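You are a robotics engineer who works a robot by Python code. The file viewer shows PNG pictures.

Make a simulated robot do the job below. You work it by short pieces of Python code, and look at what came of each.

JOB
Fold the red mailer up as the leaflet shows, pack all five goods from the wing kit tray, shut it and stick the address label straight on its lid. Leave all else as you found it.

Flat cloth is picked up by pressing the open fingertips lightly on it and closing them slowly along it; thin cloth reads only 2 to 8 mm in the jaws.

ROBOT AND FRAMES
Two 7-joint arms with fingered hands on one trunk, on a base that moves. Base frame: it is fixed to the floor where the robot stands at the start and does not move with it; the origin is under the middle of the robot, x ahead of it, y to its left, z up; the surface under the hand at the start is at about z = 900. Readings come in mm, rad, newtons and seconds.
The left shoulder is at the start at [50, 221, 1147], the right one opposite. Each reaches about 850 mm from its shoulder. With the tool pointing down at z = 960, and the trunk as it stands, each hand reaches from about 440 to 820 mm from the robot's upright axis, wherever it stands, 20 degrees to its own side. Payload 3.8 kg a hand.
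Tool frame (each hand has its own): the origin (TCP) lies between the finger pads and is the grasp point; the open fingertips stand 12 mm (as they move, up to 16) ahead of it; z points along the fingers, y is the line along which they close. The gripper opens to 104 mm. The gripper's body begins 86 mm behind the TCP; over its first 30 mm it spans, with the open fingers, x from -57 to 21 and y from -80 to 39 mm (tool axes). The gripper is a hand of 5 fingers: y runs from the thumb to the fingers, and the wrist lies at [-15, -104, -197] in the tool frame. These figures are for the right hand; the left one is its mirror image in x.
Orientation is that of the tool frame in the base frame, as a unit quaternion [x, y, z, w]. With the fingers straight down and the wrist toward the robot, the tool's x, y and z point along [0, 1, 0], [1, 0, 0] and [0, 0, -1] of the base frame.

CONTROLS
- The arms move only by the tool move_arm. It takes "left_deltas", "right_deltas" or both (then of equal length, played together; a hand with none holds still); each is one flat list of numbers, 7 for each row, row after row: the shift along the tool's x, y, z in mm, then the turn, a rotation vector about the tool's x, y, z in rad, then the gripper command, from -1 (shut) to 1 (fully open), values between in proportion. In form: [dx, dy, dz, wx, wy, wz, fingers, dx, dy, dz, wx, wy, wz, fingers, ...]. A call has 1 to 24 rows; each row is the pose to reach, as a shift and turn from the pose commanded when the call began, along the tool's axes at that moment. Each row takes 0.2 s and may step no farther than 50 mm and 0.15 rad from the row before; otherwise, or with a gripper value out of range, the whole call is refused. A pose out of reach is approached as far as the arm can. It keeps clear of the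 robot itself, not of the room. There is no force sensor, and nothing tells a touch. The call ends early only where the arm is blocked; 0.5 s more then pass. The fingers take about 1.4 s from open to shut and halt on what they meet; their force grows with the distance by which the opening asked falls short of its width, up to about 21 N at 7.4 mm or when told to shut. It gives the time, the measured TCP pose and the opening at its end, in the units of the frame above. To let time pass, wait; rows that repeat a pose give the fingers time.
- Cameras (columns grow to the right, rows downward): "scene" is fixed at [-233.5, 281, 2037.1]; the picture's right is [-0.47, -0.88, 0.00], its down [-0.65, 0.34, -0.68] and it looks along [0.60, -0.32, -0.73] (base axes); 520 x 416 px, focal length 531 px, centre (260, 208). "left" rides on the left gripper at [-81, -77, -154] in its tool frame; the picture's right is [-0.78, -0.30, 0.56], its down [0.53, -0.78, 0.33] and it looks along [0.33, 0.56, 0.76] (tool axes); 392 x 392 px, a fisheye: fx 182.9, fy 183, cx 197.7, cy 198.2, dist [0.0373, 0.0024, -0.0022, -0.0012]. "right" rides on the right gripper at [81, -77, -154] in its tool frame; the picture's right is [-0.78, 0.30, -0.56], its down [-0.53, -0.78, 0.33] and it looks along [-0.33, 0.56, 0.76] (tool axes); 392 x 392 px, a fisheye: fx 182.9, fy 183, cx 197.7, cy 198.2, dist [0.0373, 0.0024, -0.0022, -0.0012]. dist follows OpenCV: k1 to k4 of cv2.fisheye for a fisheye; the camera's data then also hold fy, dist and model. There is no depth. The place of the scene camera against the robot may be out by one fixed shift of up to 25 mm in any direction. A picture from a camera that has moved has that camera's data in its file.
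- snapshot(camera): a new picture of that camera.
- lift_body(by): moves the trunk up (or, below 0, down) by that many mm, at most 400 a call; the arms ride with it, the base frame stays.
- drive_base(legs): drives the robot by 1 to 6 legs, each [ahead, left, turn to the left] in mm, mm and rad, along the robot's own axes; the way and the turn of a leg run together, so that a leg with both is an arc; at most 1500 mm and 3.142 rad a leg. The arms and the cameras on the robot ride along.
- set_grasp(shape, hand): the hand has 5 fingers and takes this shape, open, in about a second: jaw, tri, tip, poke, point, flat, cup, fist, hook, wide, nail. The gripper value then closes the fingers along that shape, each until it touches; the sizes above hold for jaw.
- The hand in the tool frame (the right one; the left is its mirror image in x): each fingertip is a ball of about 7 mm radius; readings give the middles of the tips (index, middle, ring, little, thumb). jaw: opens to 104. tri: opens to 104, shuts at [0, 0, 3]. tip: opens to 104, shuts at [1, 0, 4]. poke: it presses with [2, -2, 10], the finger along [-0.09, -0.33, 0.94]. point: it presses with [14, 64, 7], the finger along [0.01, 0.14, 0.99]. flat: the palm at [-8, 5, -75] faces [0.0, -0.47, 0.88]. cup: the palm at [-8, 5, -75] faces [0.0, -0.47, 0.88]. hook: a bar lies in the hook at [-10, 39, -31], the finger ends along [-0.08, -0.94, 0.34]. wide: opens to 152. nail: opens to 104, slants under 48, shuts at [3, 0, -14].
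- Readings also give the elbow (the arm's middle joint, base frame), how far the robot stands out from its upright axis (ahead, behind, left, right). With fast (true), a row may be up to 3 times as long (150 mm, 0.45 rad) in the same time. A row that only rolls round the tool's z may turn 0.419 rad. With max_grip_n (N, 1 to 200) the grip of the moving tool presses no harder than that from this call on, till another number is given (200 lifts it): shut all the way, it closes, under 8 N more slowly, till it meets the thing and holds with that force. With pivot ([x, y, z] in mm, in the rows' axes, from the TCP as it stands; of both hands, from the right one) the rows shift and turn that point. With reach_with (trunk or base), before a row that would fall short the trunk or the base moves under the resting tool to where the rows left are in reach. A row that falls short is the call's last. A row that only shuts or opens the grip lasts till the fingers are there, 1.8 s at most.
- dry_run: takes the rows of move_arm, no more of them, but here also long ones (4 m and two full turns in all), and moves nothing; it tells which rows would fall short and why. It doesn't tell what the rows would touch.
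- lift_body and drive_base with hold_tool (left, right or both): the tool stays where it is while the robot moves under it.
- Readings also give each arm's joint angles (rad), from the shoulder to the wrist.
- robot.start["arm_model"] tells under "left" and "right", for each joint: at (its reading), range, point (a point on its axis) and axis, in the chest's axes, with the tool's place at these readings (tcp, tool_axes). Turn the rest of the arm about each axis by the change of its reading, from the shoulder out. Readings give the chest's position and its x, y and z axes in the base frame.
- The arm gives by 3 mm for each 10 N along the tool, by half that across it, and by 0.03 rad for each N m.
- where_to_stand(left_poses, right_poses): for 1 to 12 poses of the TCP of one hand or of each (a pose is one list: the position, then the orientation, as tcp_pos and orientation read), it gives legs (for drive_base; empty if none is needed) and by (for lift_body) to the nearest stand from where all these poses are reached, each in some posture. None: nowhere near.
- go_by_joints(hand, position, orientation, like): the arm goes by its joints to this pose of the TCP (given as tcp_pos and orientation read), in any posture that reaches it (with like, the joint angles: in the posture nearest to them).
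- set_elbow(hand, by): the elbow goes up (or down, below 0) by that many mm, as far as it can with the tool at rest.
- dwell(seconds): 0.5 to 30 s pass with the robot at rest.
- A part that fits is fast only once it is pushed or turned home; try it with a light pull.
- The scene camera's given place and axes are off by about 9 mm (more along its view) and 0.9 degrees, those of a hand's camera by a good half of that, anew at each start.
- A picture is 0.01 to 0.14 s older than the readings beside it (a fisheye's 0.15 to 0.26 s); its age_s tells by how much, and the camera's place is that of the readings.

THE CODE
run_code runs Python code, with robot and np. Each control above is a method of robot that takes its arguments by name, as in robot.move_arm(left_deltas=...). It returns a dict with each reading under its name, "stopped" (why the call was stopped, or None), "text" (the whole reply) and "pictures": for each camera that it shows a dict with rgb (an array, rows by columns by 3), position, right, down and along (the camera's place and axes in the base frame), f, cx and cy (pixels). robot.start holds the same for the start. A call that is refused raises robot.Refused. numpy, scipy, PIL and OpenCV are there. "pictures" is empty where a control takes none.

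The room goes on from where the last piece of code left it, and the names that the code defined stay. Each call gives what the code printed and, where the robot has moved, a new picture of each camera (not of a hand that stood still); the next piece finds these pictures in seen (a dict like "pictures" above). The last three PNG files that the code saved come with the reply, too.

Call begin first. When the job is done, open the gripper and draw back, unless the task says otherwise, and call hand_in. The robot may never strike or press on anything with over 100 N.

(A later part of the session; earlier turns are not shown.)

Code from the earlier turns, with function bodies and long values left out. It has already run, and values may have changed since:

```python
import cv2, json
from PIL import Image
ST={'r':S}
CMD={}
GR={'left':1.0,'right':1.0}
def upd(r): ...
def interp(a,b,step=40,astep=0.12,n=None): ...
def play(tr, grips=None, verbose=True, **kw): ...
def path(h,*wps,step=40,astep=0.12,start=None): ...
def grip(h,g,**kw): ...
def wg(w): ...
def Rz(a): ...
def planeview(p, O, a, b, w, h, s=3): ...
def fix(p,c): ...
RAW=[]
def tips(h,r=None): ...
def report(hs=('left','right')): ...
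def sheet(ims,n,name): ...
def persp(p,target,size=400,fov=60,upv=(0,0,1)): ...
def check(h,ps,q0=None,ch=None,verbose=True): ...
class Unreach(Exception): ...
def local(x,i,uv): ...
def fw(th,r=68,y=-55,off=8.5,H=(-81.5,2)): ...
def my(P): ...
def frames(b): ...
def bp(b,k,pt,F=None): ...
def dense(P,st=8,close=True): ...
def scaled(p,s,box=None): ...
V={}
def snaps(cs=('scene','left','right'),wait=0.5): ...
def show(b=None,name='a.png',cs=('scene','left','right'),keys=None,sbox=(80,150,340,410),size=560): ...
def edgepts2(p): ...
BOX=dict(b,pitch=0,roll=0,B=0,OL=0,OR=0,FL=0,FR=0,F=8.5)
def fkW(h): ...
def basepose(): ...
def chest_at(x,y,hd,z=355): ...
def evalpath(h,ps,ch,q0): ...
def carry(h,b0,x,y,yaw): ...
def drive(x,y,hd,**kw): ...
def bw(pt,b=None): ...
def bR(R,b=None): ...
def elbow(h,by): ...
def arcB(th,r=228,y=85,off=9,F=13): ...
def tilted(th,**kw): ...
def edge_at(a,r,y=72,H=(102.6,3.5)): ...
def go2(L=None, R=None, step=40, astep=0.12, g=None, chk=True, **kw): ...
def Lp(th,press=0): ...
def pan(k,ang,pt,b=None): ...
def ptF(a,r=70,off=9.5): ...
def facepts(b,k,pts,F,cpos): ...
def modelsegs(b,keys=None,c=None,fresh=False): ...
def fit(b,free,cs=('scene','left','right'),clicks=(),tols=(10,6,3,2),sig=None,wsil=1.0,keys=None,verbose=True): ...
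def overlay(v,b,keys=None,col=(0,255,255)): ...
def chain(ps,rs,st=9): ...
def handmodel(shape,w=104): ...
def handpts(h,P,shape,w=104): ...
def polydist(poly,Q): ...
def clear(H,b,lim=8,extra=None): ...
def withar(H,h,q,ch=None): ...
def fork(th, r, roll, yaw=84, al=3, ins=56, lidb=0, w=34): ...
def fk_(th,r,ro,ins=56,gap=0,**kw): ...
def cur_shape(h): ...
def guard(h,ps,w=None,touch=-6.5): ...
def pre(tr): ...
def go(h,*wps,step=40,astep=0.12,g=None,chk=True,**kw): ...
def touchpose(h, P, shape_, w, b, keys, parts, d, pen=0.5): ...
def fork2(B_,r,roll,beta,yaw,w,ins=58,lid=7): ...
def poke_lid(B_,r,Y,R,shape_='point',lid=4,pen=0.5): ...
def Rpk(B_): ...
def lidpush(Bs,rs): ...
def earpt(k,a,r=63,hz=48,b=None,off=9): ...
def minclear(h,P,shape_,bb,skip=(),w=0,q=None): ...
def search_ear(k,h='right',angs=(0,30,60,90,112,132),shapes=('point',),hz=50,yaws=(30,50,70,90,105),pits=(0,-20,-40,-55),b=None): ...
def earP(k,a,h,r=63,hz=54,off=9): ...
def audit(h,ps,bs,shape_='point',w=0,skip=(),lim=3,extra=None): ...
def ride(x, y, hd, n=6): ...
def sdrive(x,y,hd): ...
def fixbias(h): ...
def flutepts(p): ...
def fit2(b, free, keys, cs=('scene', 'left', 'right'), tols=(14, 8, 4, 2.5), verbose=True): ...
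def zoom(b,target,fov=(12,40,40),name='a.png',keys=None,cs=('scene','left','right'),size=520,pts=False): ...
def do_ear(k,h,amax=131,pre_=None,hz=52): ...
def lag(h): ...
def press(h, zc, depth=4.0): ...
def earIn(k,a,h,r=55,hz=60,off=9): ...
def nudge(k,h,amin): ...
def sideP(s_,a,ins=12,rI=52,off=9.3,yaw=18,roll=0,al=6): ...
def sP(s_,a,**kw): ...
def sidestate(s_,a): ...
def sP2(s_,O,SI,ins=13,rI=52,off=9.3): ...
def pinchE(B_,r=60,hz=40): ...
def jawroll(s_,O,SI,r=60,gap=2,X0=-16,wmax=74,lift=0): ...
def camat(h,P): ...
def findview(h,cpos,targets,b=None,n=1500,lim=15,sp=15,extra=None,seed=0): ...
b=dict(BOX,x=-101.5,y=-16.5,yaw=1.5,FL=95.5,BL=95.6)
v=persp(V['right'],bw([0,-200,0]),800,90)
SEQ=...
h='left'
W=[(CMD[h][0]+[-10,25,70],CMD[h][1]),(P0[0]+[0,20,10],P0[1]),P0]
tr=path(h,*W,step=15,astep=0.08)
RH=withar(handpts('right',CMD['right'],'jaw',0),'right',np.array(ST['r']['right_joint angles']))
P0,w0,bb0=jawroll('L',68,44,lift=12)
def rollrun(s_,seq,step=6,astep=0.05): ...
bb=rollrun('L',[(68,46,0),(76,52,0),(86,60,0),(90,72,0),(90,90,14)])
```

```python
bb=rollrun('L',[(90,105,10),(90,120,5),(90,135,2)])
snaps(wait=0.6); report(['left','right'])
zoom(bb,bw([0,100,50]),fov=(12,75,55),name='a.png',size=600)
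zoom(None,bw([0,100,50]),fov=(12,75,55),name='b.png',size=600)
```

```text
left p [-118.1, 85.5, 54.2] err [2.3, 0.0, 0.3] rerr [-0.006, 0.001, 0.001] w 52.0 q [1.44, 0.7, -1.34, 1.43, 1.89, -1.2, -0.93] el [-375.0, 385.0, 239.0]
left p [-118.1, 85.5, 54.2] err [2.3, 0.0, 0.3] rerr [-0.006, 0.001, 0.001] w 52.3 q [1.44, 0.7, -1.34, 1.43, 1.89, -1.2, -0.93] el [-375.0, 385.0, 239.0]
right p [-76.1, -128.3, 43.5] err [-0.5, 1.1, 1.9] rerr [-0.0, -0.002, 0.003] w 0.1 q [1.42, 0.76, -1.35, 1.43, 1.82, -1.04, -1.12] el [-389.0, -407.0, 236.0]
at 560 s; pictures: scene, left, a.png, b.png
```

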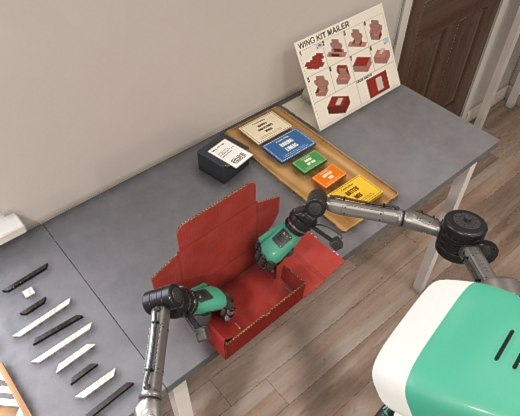

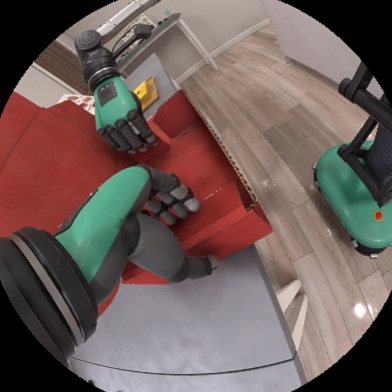

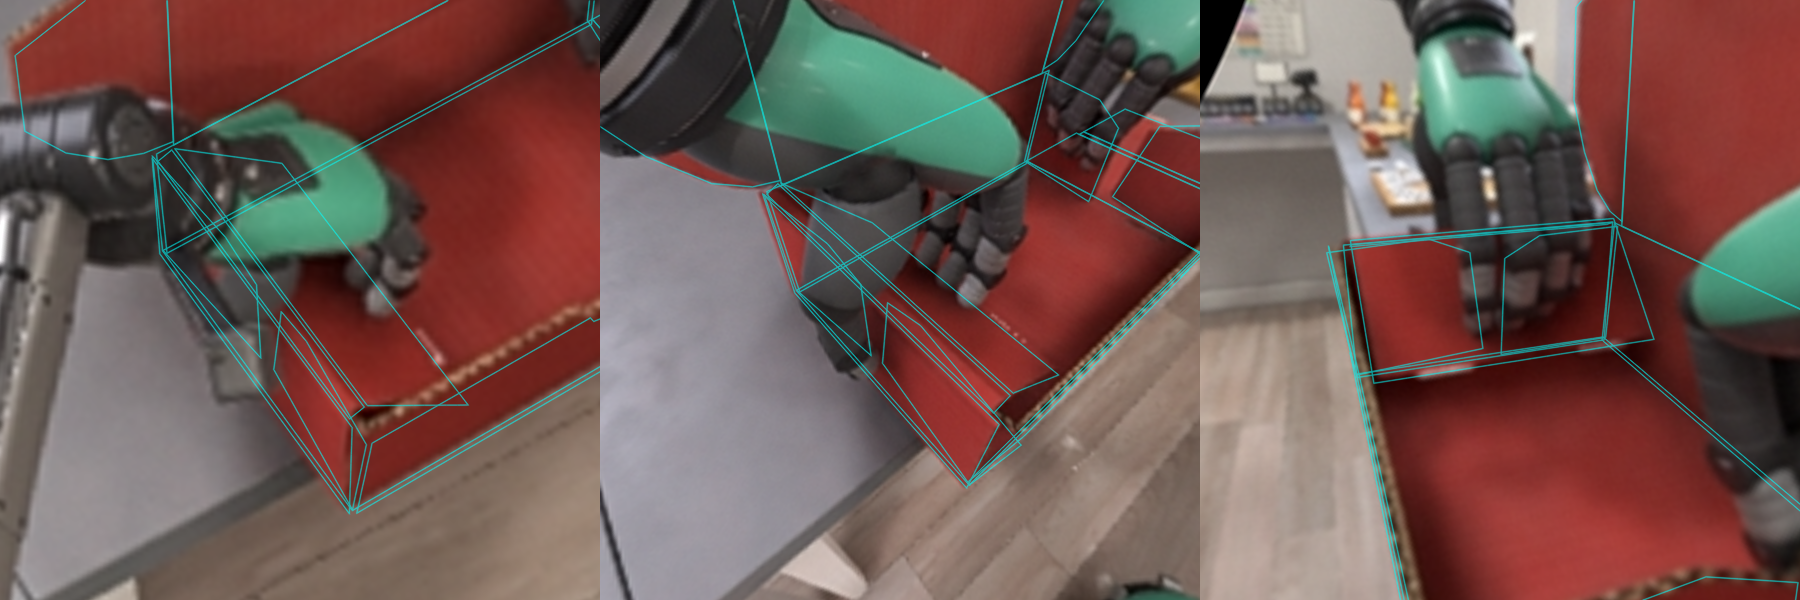

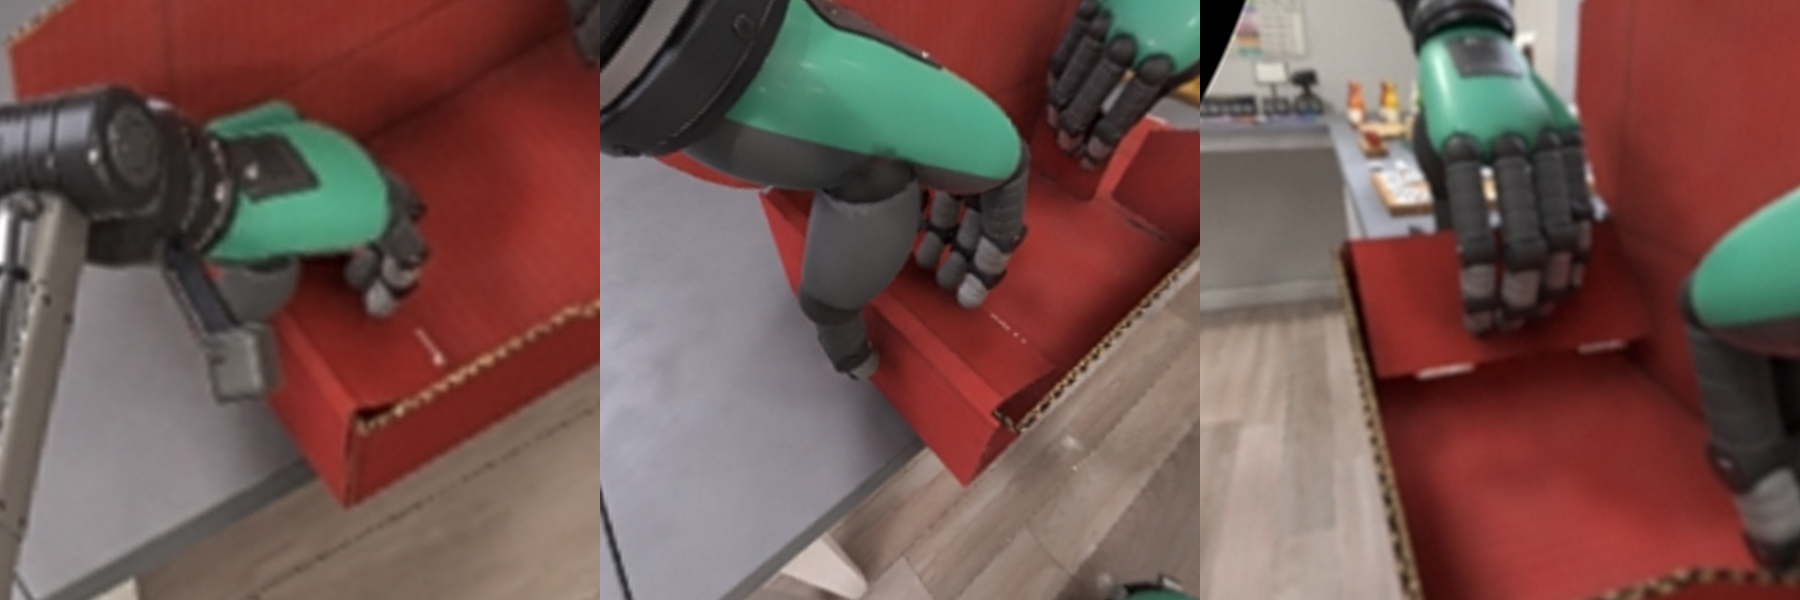

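```python
bb=rollrun('L',[(90,150,1),(90,165,0.5),(90,178,0)],step=4)
snaps(wait=0.8); report(['left','right'])
bb['F']=89
zoom(bb,bw([0,110,40]),fov=(12,75,45),name='a.png',size=600)
zoom(None,bw([0,110,40]),fov=(12,75,45),name='b.png',size=600)
```

```text
left p [-119.8, 104.7, 28.4] err [1.0, 1.7, 1.0] rerr [-0.002, -0.002, 0.004] w 22.3 q [1.38, 0.73, -1.34, 1.41, 1.88, -1.18, -0.99] el [-383.0, 388.0, 233.0]
left p [-119.9, 104.9, 28.4] err [1.0, 1.9, 1.0] rerr [-0.002, 0.0, 0.004] w 16.2 q [1.38, 0.73, -1.34, 1.41, 1.88, -1.18, -0.99] el [-383.0, 388.0, 233.0]
right p [-75.9, -129.8, 43.3] err [-0.3, -0.4, 1.7] rerr [-0.002, -0.003, -0.002] w 0.2 q [1.42, 0.76, -1.35, 1.43, 1.82, -1.04, -1.12] el [-389.0, -407.0, 236.0]
at 563 s; pictures: scene, left, a.png, b.png
```

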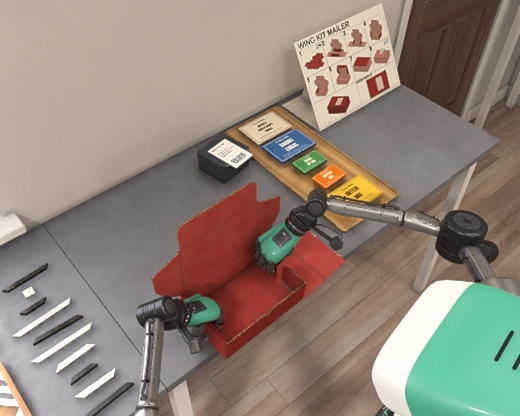

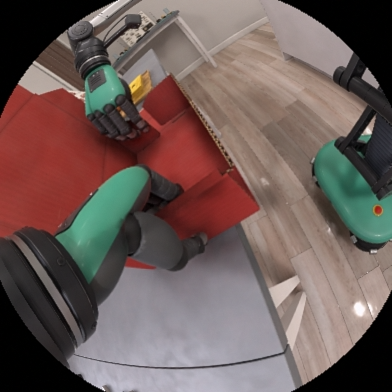

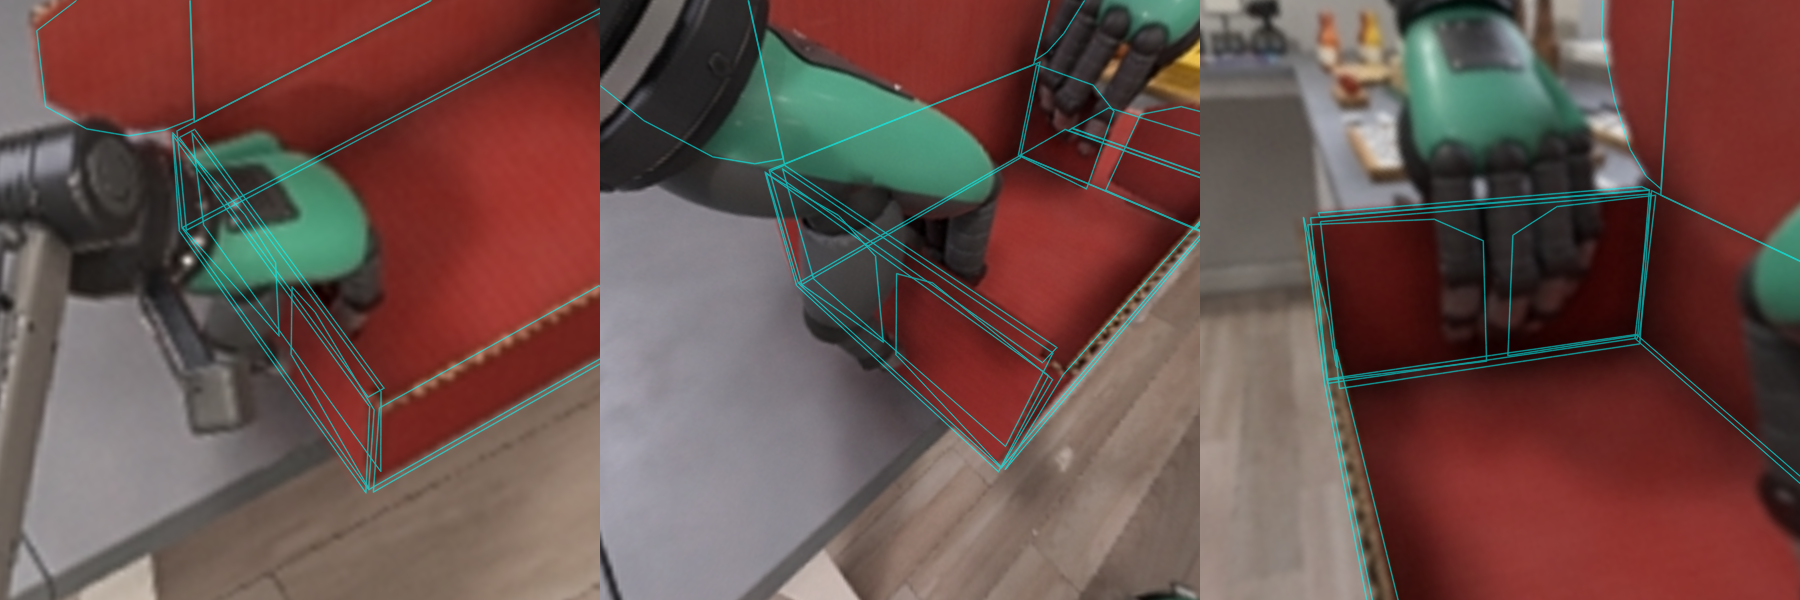

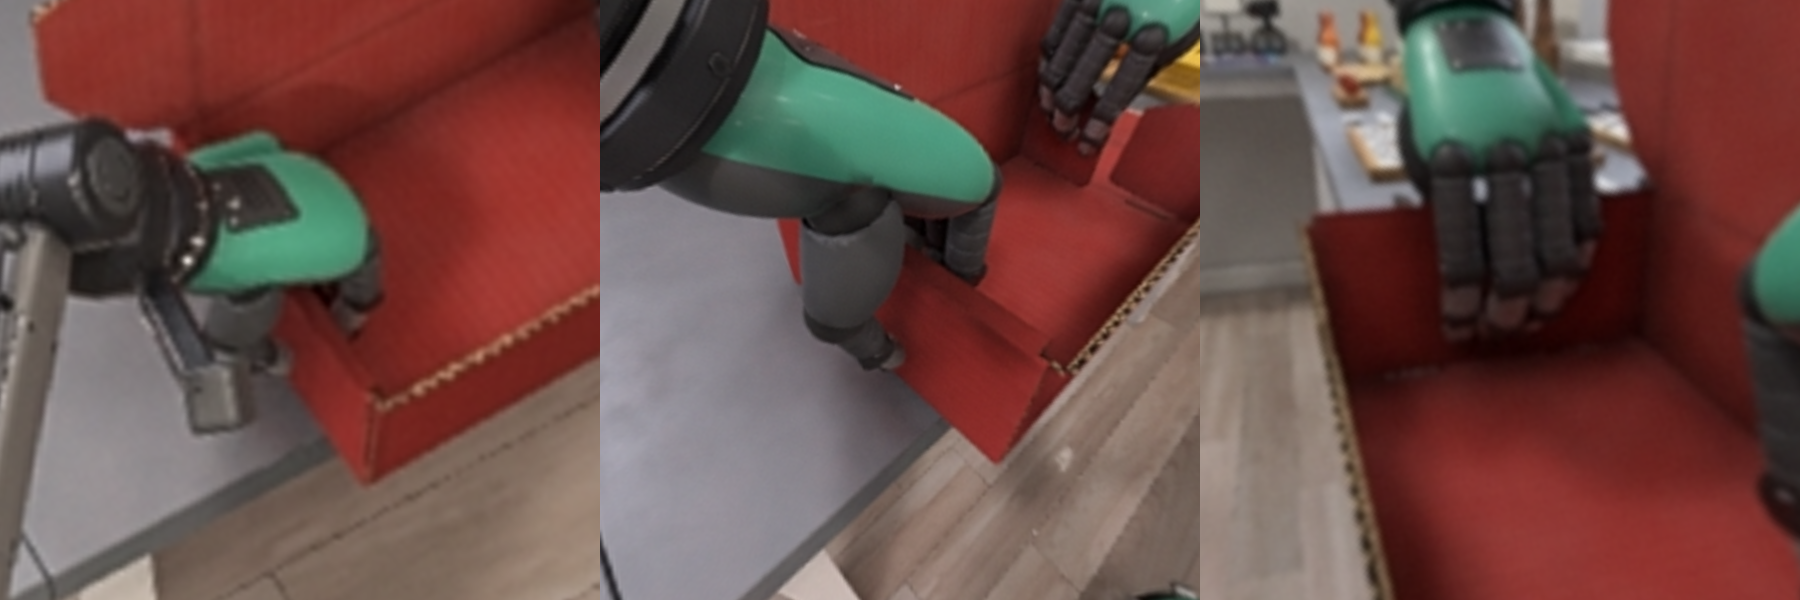

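```python
grip('left',wg(6)); upd(robot.dwell(seconds=0.6)); report(['left'])
grip('left',-1); upd(robot.dwell(seconds=0.8)); report(['left','right'])
snaps(wait=0)
zoom(None,bw([0,110,30]),fov=(12,75,40),name='b.png',size=600)
```

```text
left p [-119.7, 104.6, 28.5] err [1.1, 1.7, 1.1] rerr [-0.002, -0.002, 0.004] w 13.1 q [1.38, 0.73, -1.34, 1.41, 1.88, -1.18, -0.99] el [-383.0, 388.0, 233.0]
left p [-119.6, 104.5, 28.5] err [1.2, 1.6, 1.1] rerr [-0.004, -0.002, 0.004] w 12.5 q [1.38, 0.73, -1.34, 1.41, 1.88, -1.18, -0.99] el [-383.0, 388.0, 230.0]
left p [-119.7, 104.4, 28.6] err [1.2, 1.5, 1.2] rerr [-0.0, -0.004, 0.006] w 12.4 q [1.38, 0.73, -1.34, 1.41, 1.88, -1.18, -0.99] el [-383.0, 388.0, 230.0]
left p [-119.7, 104.4, 28.6] err [1.2, 1.5, 1.2] rerr [-0.0, -0.004, 0.006] w 12.4 q [1.38, 0.73, -1.34, 1.41, 1.88, -1.18, -0.99] el [-383.0, 388.0, 230.0]
right p [-76.3, -128.8, 43.8] err [-0.7, 0.6, 2.2] rerr [-0.002, -0.003, -0.002] w 0.7 q [1.42, 0.76, -1.35, 1.43, 1.82, -1.04, -1.12] el [-389.0, -407.0, 236.0]
at 565 s; pictures: scene, left, b.png
```

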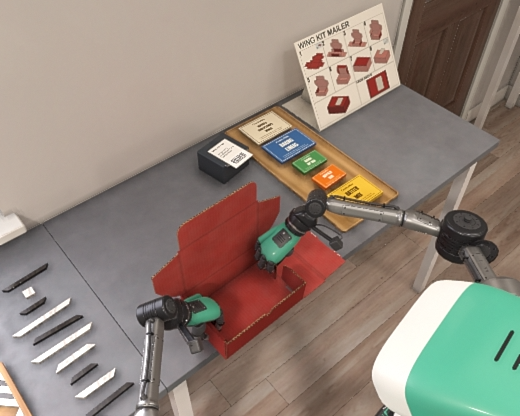

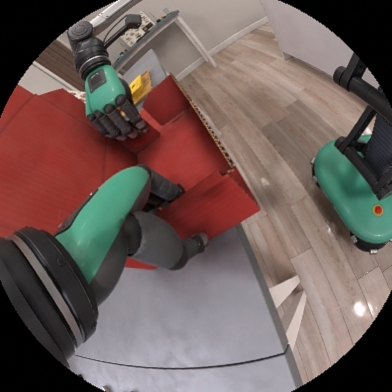

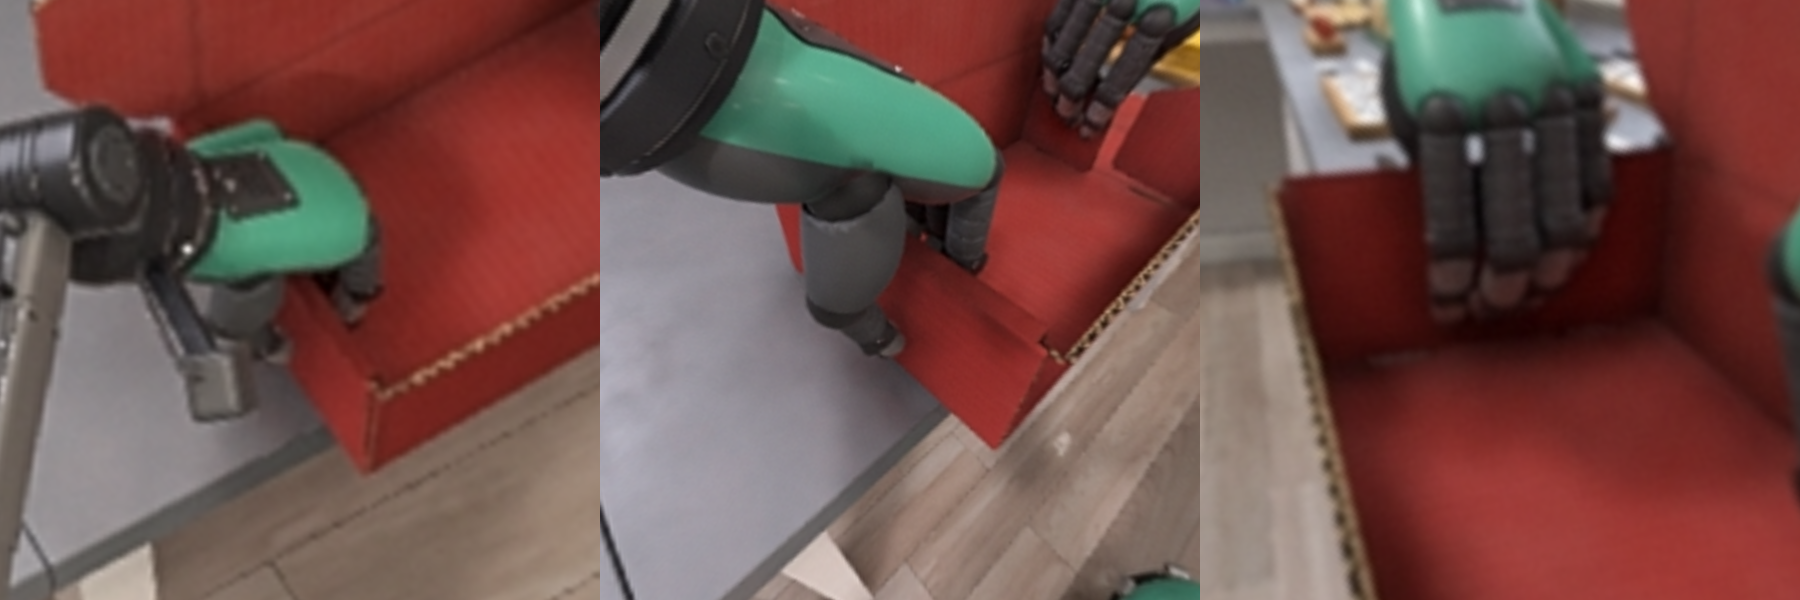

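```python
A=persp(V['right'],bw([0,110,30]),700,40)['rgb']
grip('left',wg(45)); upd(robot.dwell(seconds=1.0)); report(['left','right'])
snaps(wait=0)
B_=persp(V['right'],bw([0,110,30]),700,40)['rgb']
sheet([A,B_],2,'a.png')
zoom(None,bw([0,110,30]),fov=(12,75,40),name='b.png',size=600)
```

```text
left p [-118.8, 102.7, 25.2] err [2.0, -0.3, -2.2] rerr [-0.004, 0.0, 0.001] w 46.7 q [1.38, 0.73, -1.34, 1.41, 1.88, -1.18, -0.99] el [-384.0, 384.0, 226.0]
left p [-118.8, 102.7, 25.5] err [2.0, -0.3, -1.9] rerr [-0.004, 0.0, 0.001] w 44.8 q [1.38, 0.73, -1.34, 1.41, 1.88, -1.18, -0.99] el [-386.0, 387.0, 229.0]
right p [-76.2, -129.1, 43.7] err [-0.6, 0.3, 2.1] rerr [-0.0, -0.002, 0.001] w 0.7 q [1.42, 0.76, -1.35, 1.43, 1.82, -1.04, -1.12] el [-389.0, -407.0, 236.0]
at 568 s; pictures: scene, left, a.png, b.png
```

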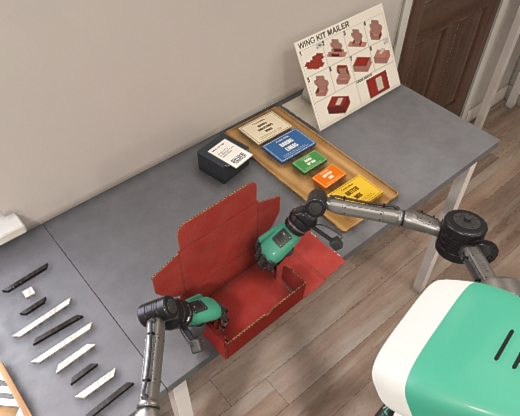

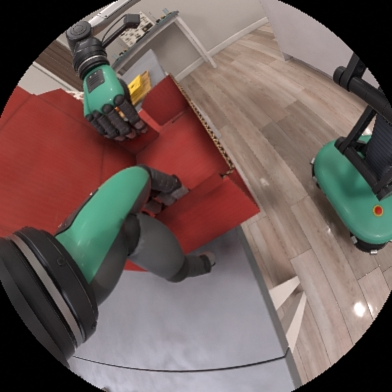

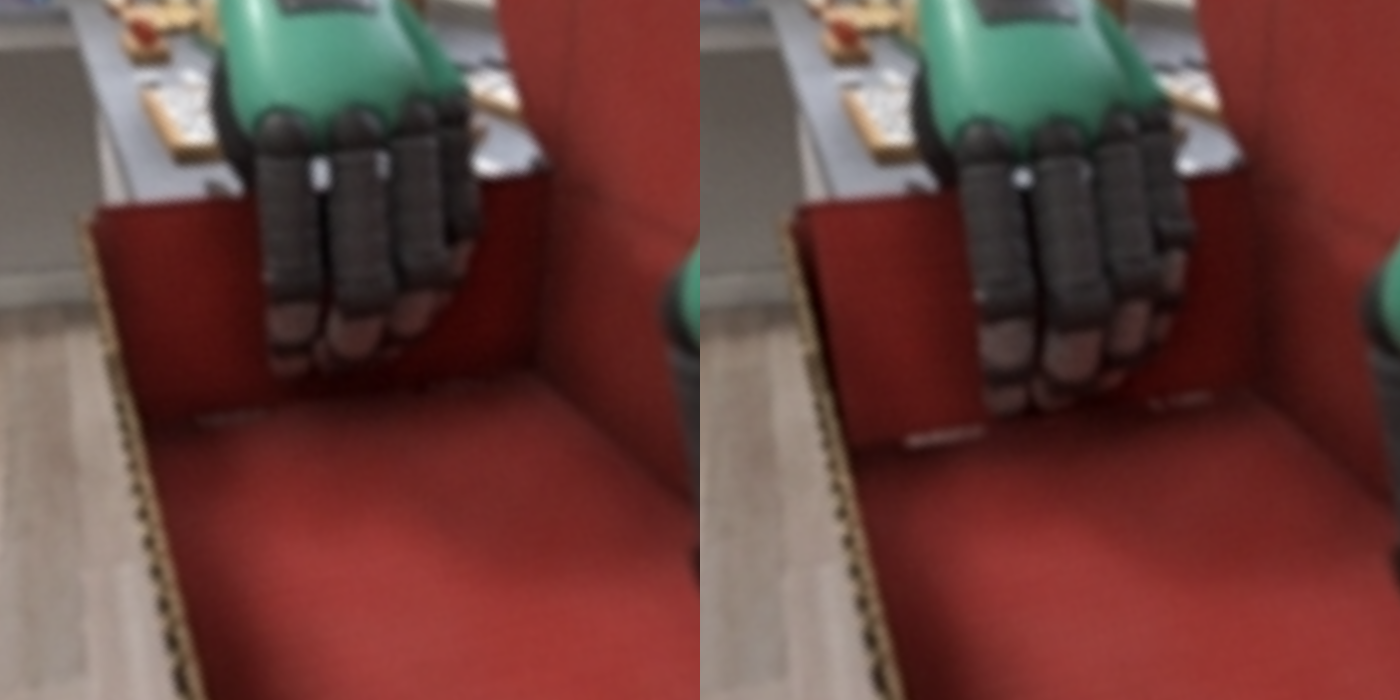

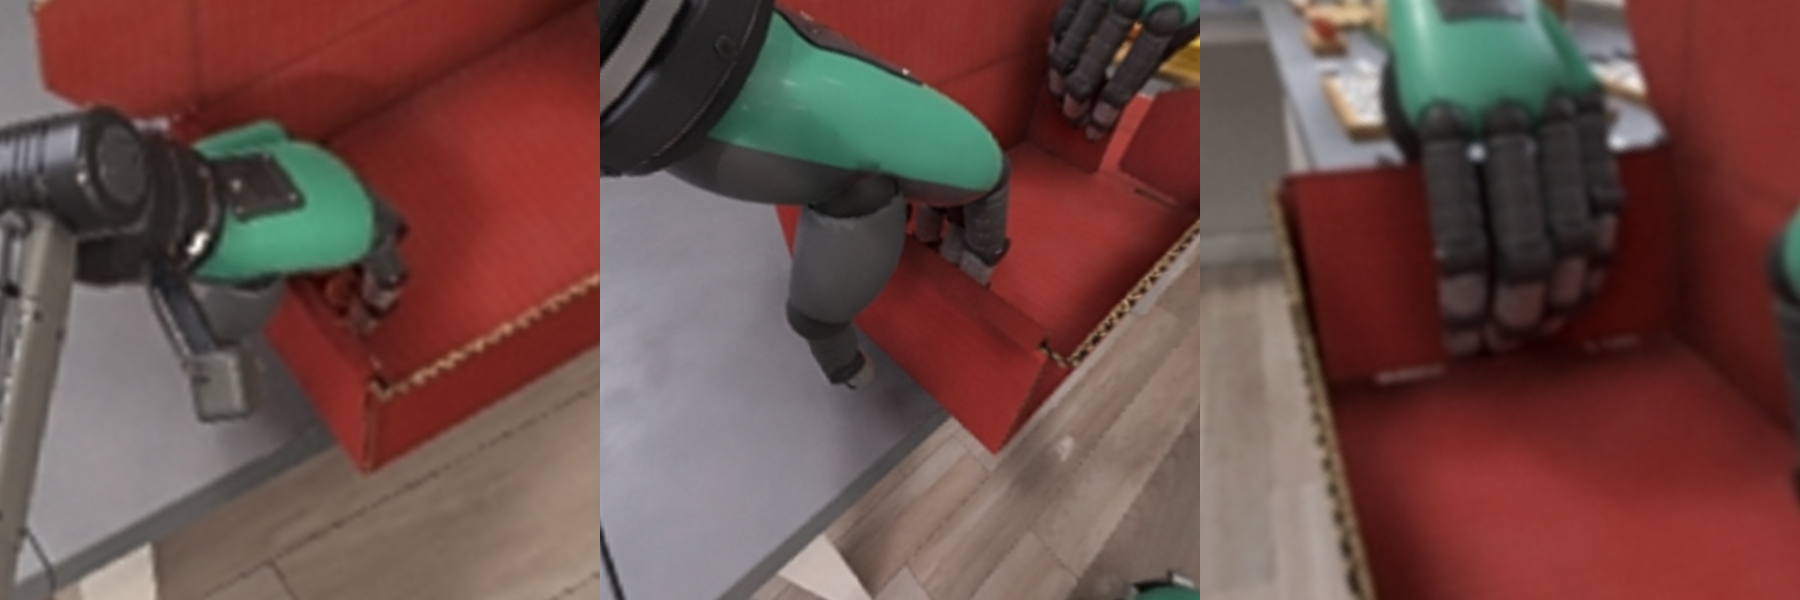

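```python
b=fit(dict(BOX,OL=90,SL=85,IL=85,F=89),['x','y','yaw','F','B'])
```

```text
{'x': -100.9, 'y': -17.1, 'yaw': 1.3, 'F': 87.7, 'B': 87.3} {'scene': (312, 1479), 'left': (279, 326), 'right': (535, 676)}
at 568 s; pictures: none, as the robot has not moved
```

```python
BOX.update(x=-100.9,y=-17.1,yaw=1.3,F=87.7,B=87.3)
def boxview(p,xr,yr,z=4,s=6,b=None,grid=10):
    b=b or BOX; R=Rz(b['yaw']); O=R@np.array([xr[1],yr[1],0])+[b['x'],b['y'],z]
    im=np.ascontiguousarray(planeview(p,O,R@[0,-1,0],R@[-1,0,0],yr[1]-yr[0],xr[1]-xr[0],s))
    im=np.clip(im.astype(float)*1.3,0,255).astype(np.uint8)
    for y in range(int(np.ceil(yr[0]/grid))*grid,int(yr[1])+1,grid):
        u=int((yr[1]-y)*s); cv2.line(im,(u,0),(u,12),(255,255,0),1); cv2.line(im,(u,im.shape[0]-12),(u,im.shape[0]),(255,255,0),1); cv2.putText(im,str(y),(u-14,24),0,0.35,(255,255,0),1)
    for x in range(int(np.ceil(xr[0]/grid))*grid,int(xr[1])+1,grid):
        v=int((xr[1]-x)*s); cv2.line(im,(0,v),(12,v),(255,255,0),1); cv2.putText(im,str(x),(14,v+4),0,0.35,(255,255,0),1)
    return im
i1=boxview(V['right'],(-90,90),(-150,-90),s=5); i2=boxview(V['left'],(-90,90),(-150,-90),s=5); i3=boxview(V['right'],(-90,90),(-310,-190),s=5)
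i4=boxview(V['right'],(-90,90),(90,150),s=5)
Image.fromarray(np.hstack([i1,i2,i3,i4])).save('a.png')
print(V['right']['position'],V['left']['position'])
```

```text
[-192.67 -207.28  170.19] [-203.27  179.81  181.77]
at 568 s; pictures: a.png
```

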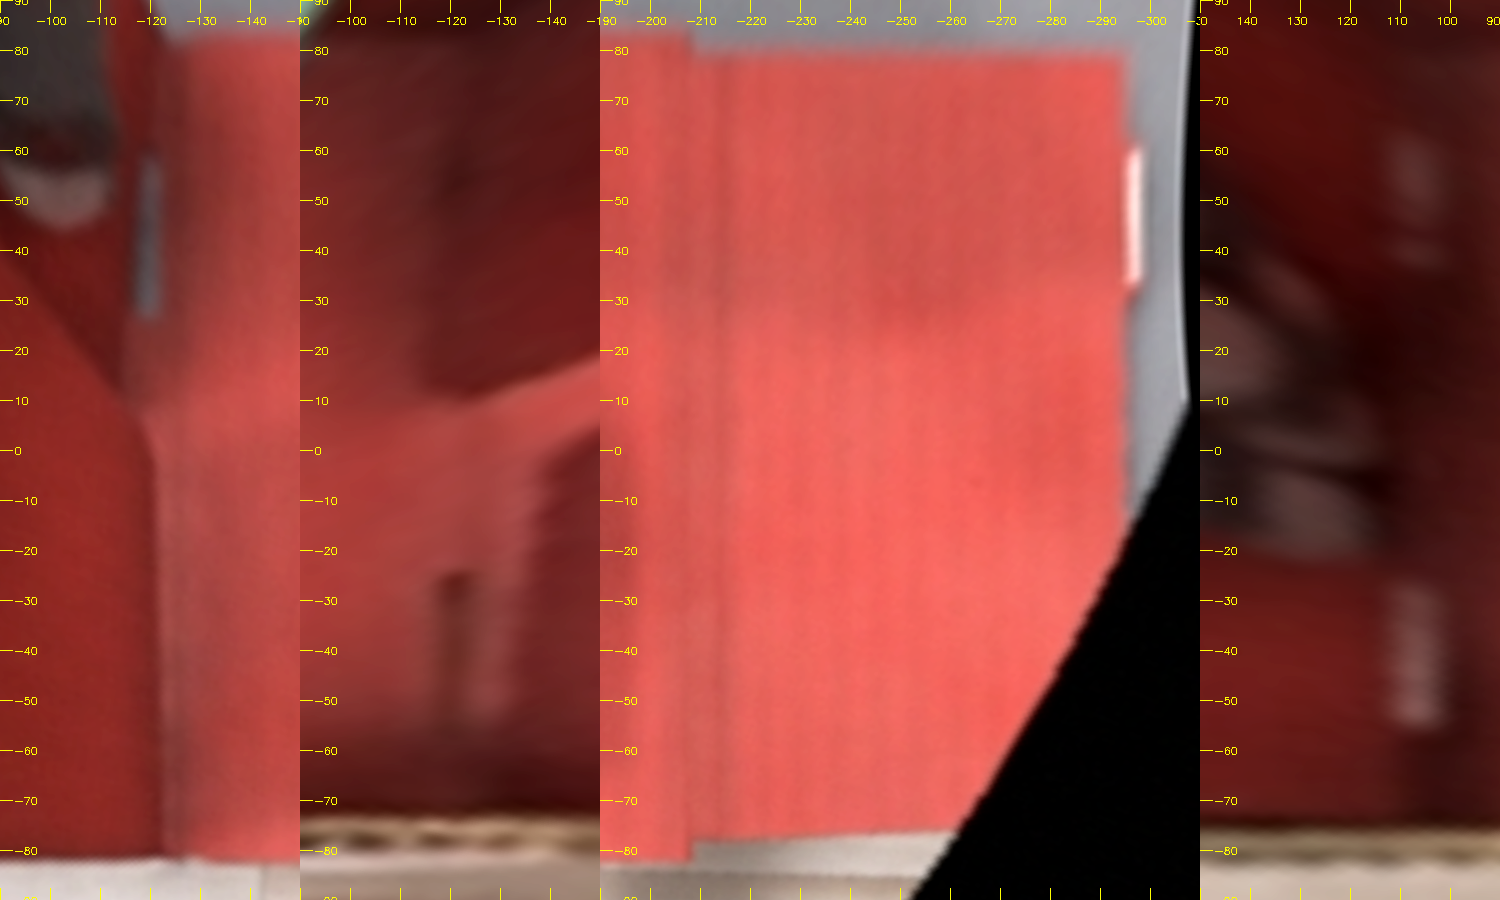

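```python
print(ST['r']['text'][:1500])
P,w,bb=jawroll('L',90,178,r=60,gap=0); print(P[0],CMD['left'][0])
grip('left',-1,max_grip_n=200); upd(robot.dwell(seconds=1.0)); report(['left','right'])
print(tips('left'))
snaps(wait=0)
A2=persp(V['right'],bw([0,110,30]),700,40)['rgb']
sheet([np.clip(A*1.8,0,255).astype(np.uint8),np.clip(A2*1.8,0,255).astype(np.uint8)],2,'a.png')
```

```text
taken
[-119.84  102.42   27.44] [-120.85  102.96   27.44]
left p [-119.0, 104.5, 25.4] err [1.8, 1.5, -2.0] rerr [0.0, 0.004, 0.004] w 29.2 q [1.38, 0.73, -1.34, 1.41, 1.88, -1.18, -0.99] el [-383.0, 386.0, 228.0]
left p [-118.8, 104.7, 25.3] err [2.1, 1.8, -2.1] rerr [0.0, 0.004, 0.004] w 18.1 q [1.38, 0.73, -1.34, 1.41, 1.88, -1.18, -0.99] el [-383.0, 386.0, 228.0]
right p [-76.8, -129.3, 45.8] err [-1.1, 0.1, 4.2] rerr [0.0, -0.002, -0.001] w 0.2 q [1.42, 0.76, -1.35, 1.43, 1.82, -1.04, -1.12] el [-389.0, -407.0, 236.0]
[[-124.89   88.26   22.82]
 [-107.65   86.97   23.15]
 [ -91.33   86.86   25.78]
 [ -75.53   85.42   37.42]
 [-119.92  106.31   25.11]]
at 572 s; pictures: scene, left, a.png
```

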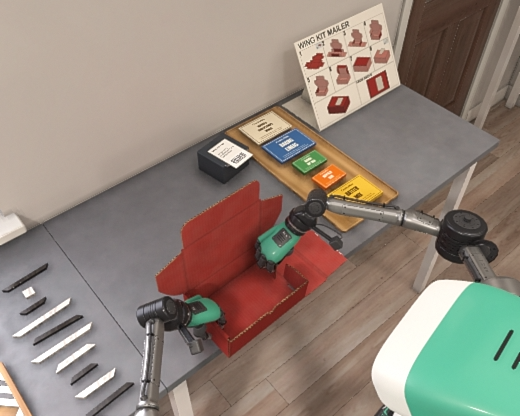

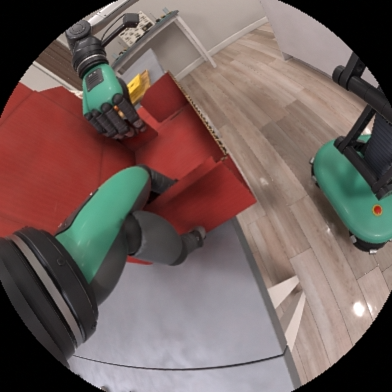

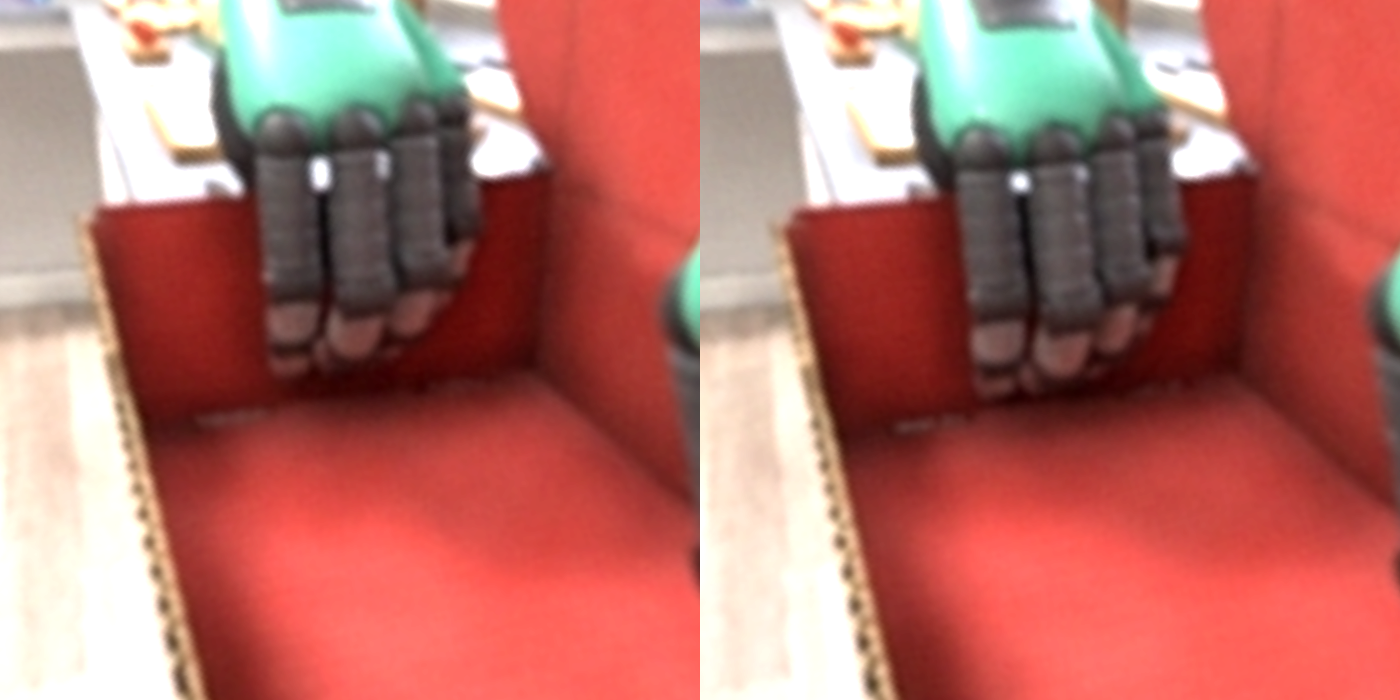

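```python
r=upd(robot.dwell(seconds=1.0)); print(r['text'])
print(tips('left')); print(tips('right'))
snaps(wait=0)
b=fit(dict(BOX,y=-22,OL=90,SL=88,IL=88,F=89),['x','y','yaw','F','B','OL'])
zoom(b,bw([0,110,30]),fov=(12,75,40),name='a.png',size=600)
zoom(None,bw([0,110,30]),fov=(12,75,40),name='b.png',size=600)
```

```text
time_s: 572.5
left_tcp_pos: [371.2, 89.2, 925.3]
left_orientation: [0.993, 0.122, -0.003, 0.0]
left_width: 16.2
left_shape: jaw
left_fingertips: [[-6.6, 16.3, 2.5], [10.6, 18.1, 2.1], [28.0, 18.0, -1.5], [41.5, 17.8, -11.7], [-1.9, -1.6, 1.6]]
left_joint angles: [1.379, 0.731, -1.339, 1.414, 1.881, -1.182, -0.988]
left_elbow: [52.8, 307.9, 1128.0]
right_tcp_pos: [462.5, -129.9, 945.8]
right_orientation: [-0.105, 0.987, 0.013, 0.122]
right_width: 0.2
right_shape: jaw
right_fingertips: [[9.1, 4.1, 3.1], [-11.8, 2.4, 2.9], [-25.3, -1.0, -1.5], [-43.4, 2.6, -11.5], [0.9, -9.5, 2.1]]
right_joint angles: [1.417, 0.757, -1.349, 1.428, 1.815, -1.042, -1.119]
right_elbow: [217.3, -468.3, 1136.3]
trunk travel left (down, up): [-265.0, 191.0]
robot x, y, heading: [-127.2, -130.6, 0.217]
stands out: [627.0, 367.0, 468.0, 473.0]
chest position: [-127.9, -132.9, 1192.5]
chest axes: [[0.9727, 0.2105, -0.0975], [-0.2115, 0.9774, -0.0003], [0.0952, 0.021, 0.9952]]
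[[-124.92   87.86   22.83]
 [-107.68   86.53   23.12]
 [ -90.27   87.11   26.62]
 [ -76.72   87.68   36.74]
 [-120.71  105.88   23.71]]
[[ -84.8  -125.14   40.58]
 [ -64.59 -126.94   45.86]
 [ -52.58 -130.4    53.42]
 [ -37.45 -126.88   67.52]
 [ -77.16 -138.78   43.54]]
{'x': -99.9, 'y': -23.5, 'yaw': 1.4, 'F': 87.1, 'B': 87.9, 'OL': 89.5} {'scene': (285, 1392), 'left': (281, 303), 'right': (524, 669)}
at 573 s; pictures: scene, a.png, b.png
```

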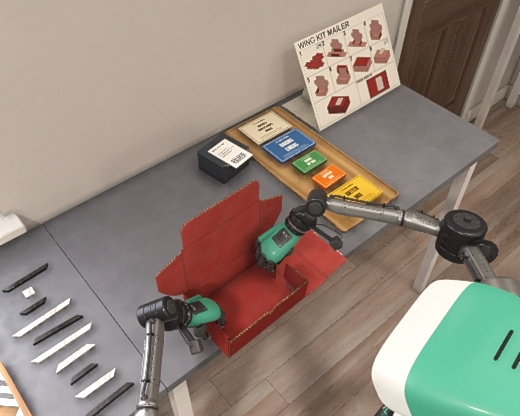

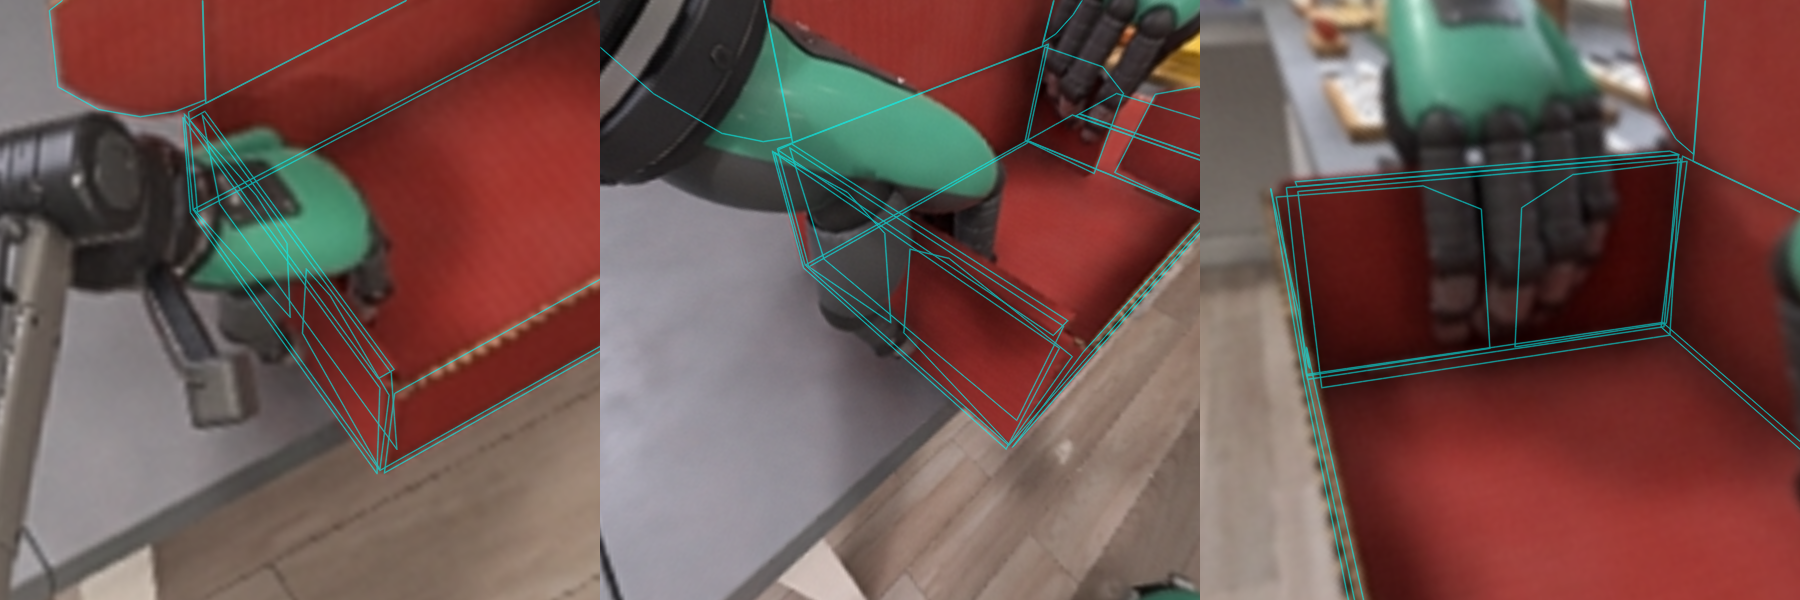

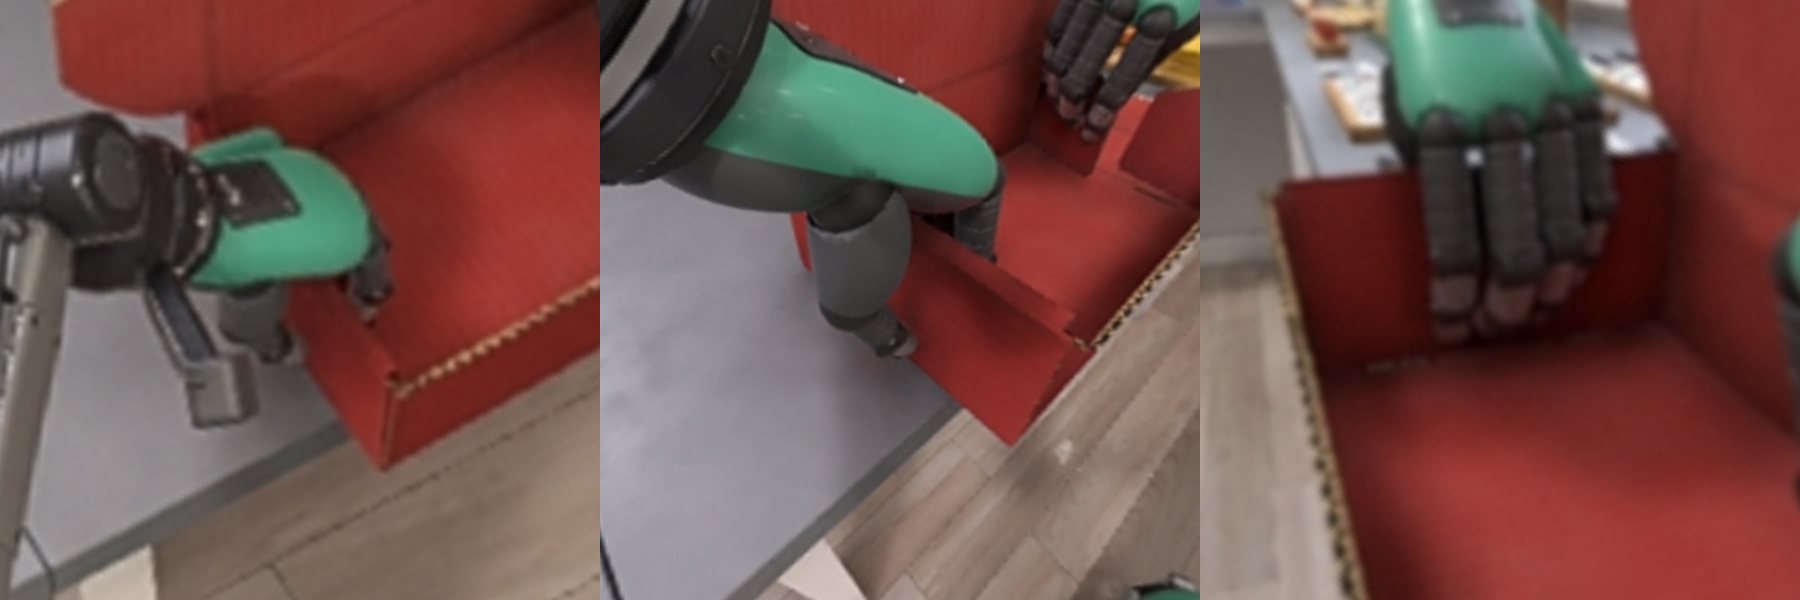

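```python
BOX.update(x=b['x'],y=b['y'],yaw=b['yaw'],F=b['F'],B=b['B'],OL=90,SL=90,IL=90,FL=90,BL=90)
def cornerview(p,b,tg,fov=22,size=600,keys=('OL','SL','IL','F'),gain=1.5,ov=True):
    v=persp(p,tg,size,fov); v['rgb']=np.ascontiguousarray(np.clip(v['rgb'].astype(float)*gain,0,255).astype(np.uint8))
    if ov: overlay(v,b,keys)
    return v['rgb']
LP=[fix(dict(p),'left') for p in RAW if p['name']=='left'][-5:]
tg=bw([-75,120,78])
ims=[cornerview(p,BOX,tg,26,480,ov=False) for p in LP[:4]]+[cornerview(p,BOX,tg,26,480) for p in LP[:4]]
sheet(ims,4,'a.png')
```

```text
at 573 s; pictures: a.png
```

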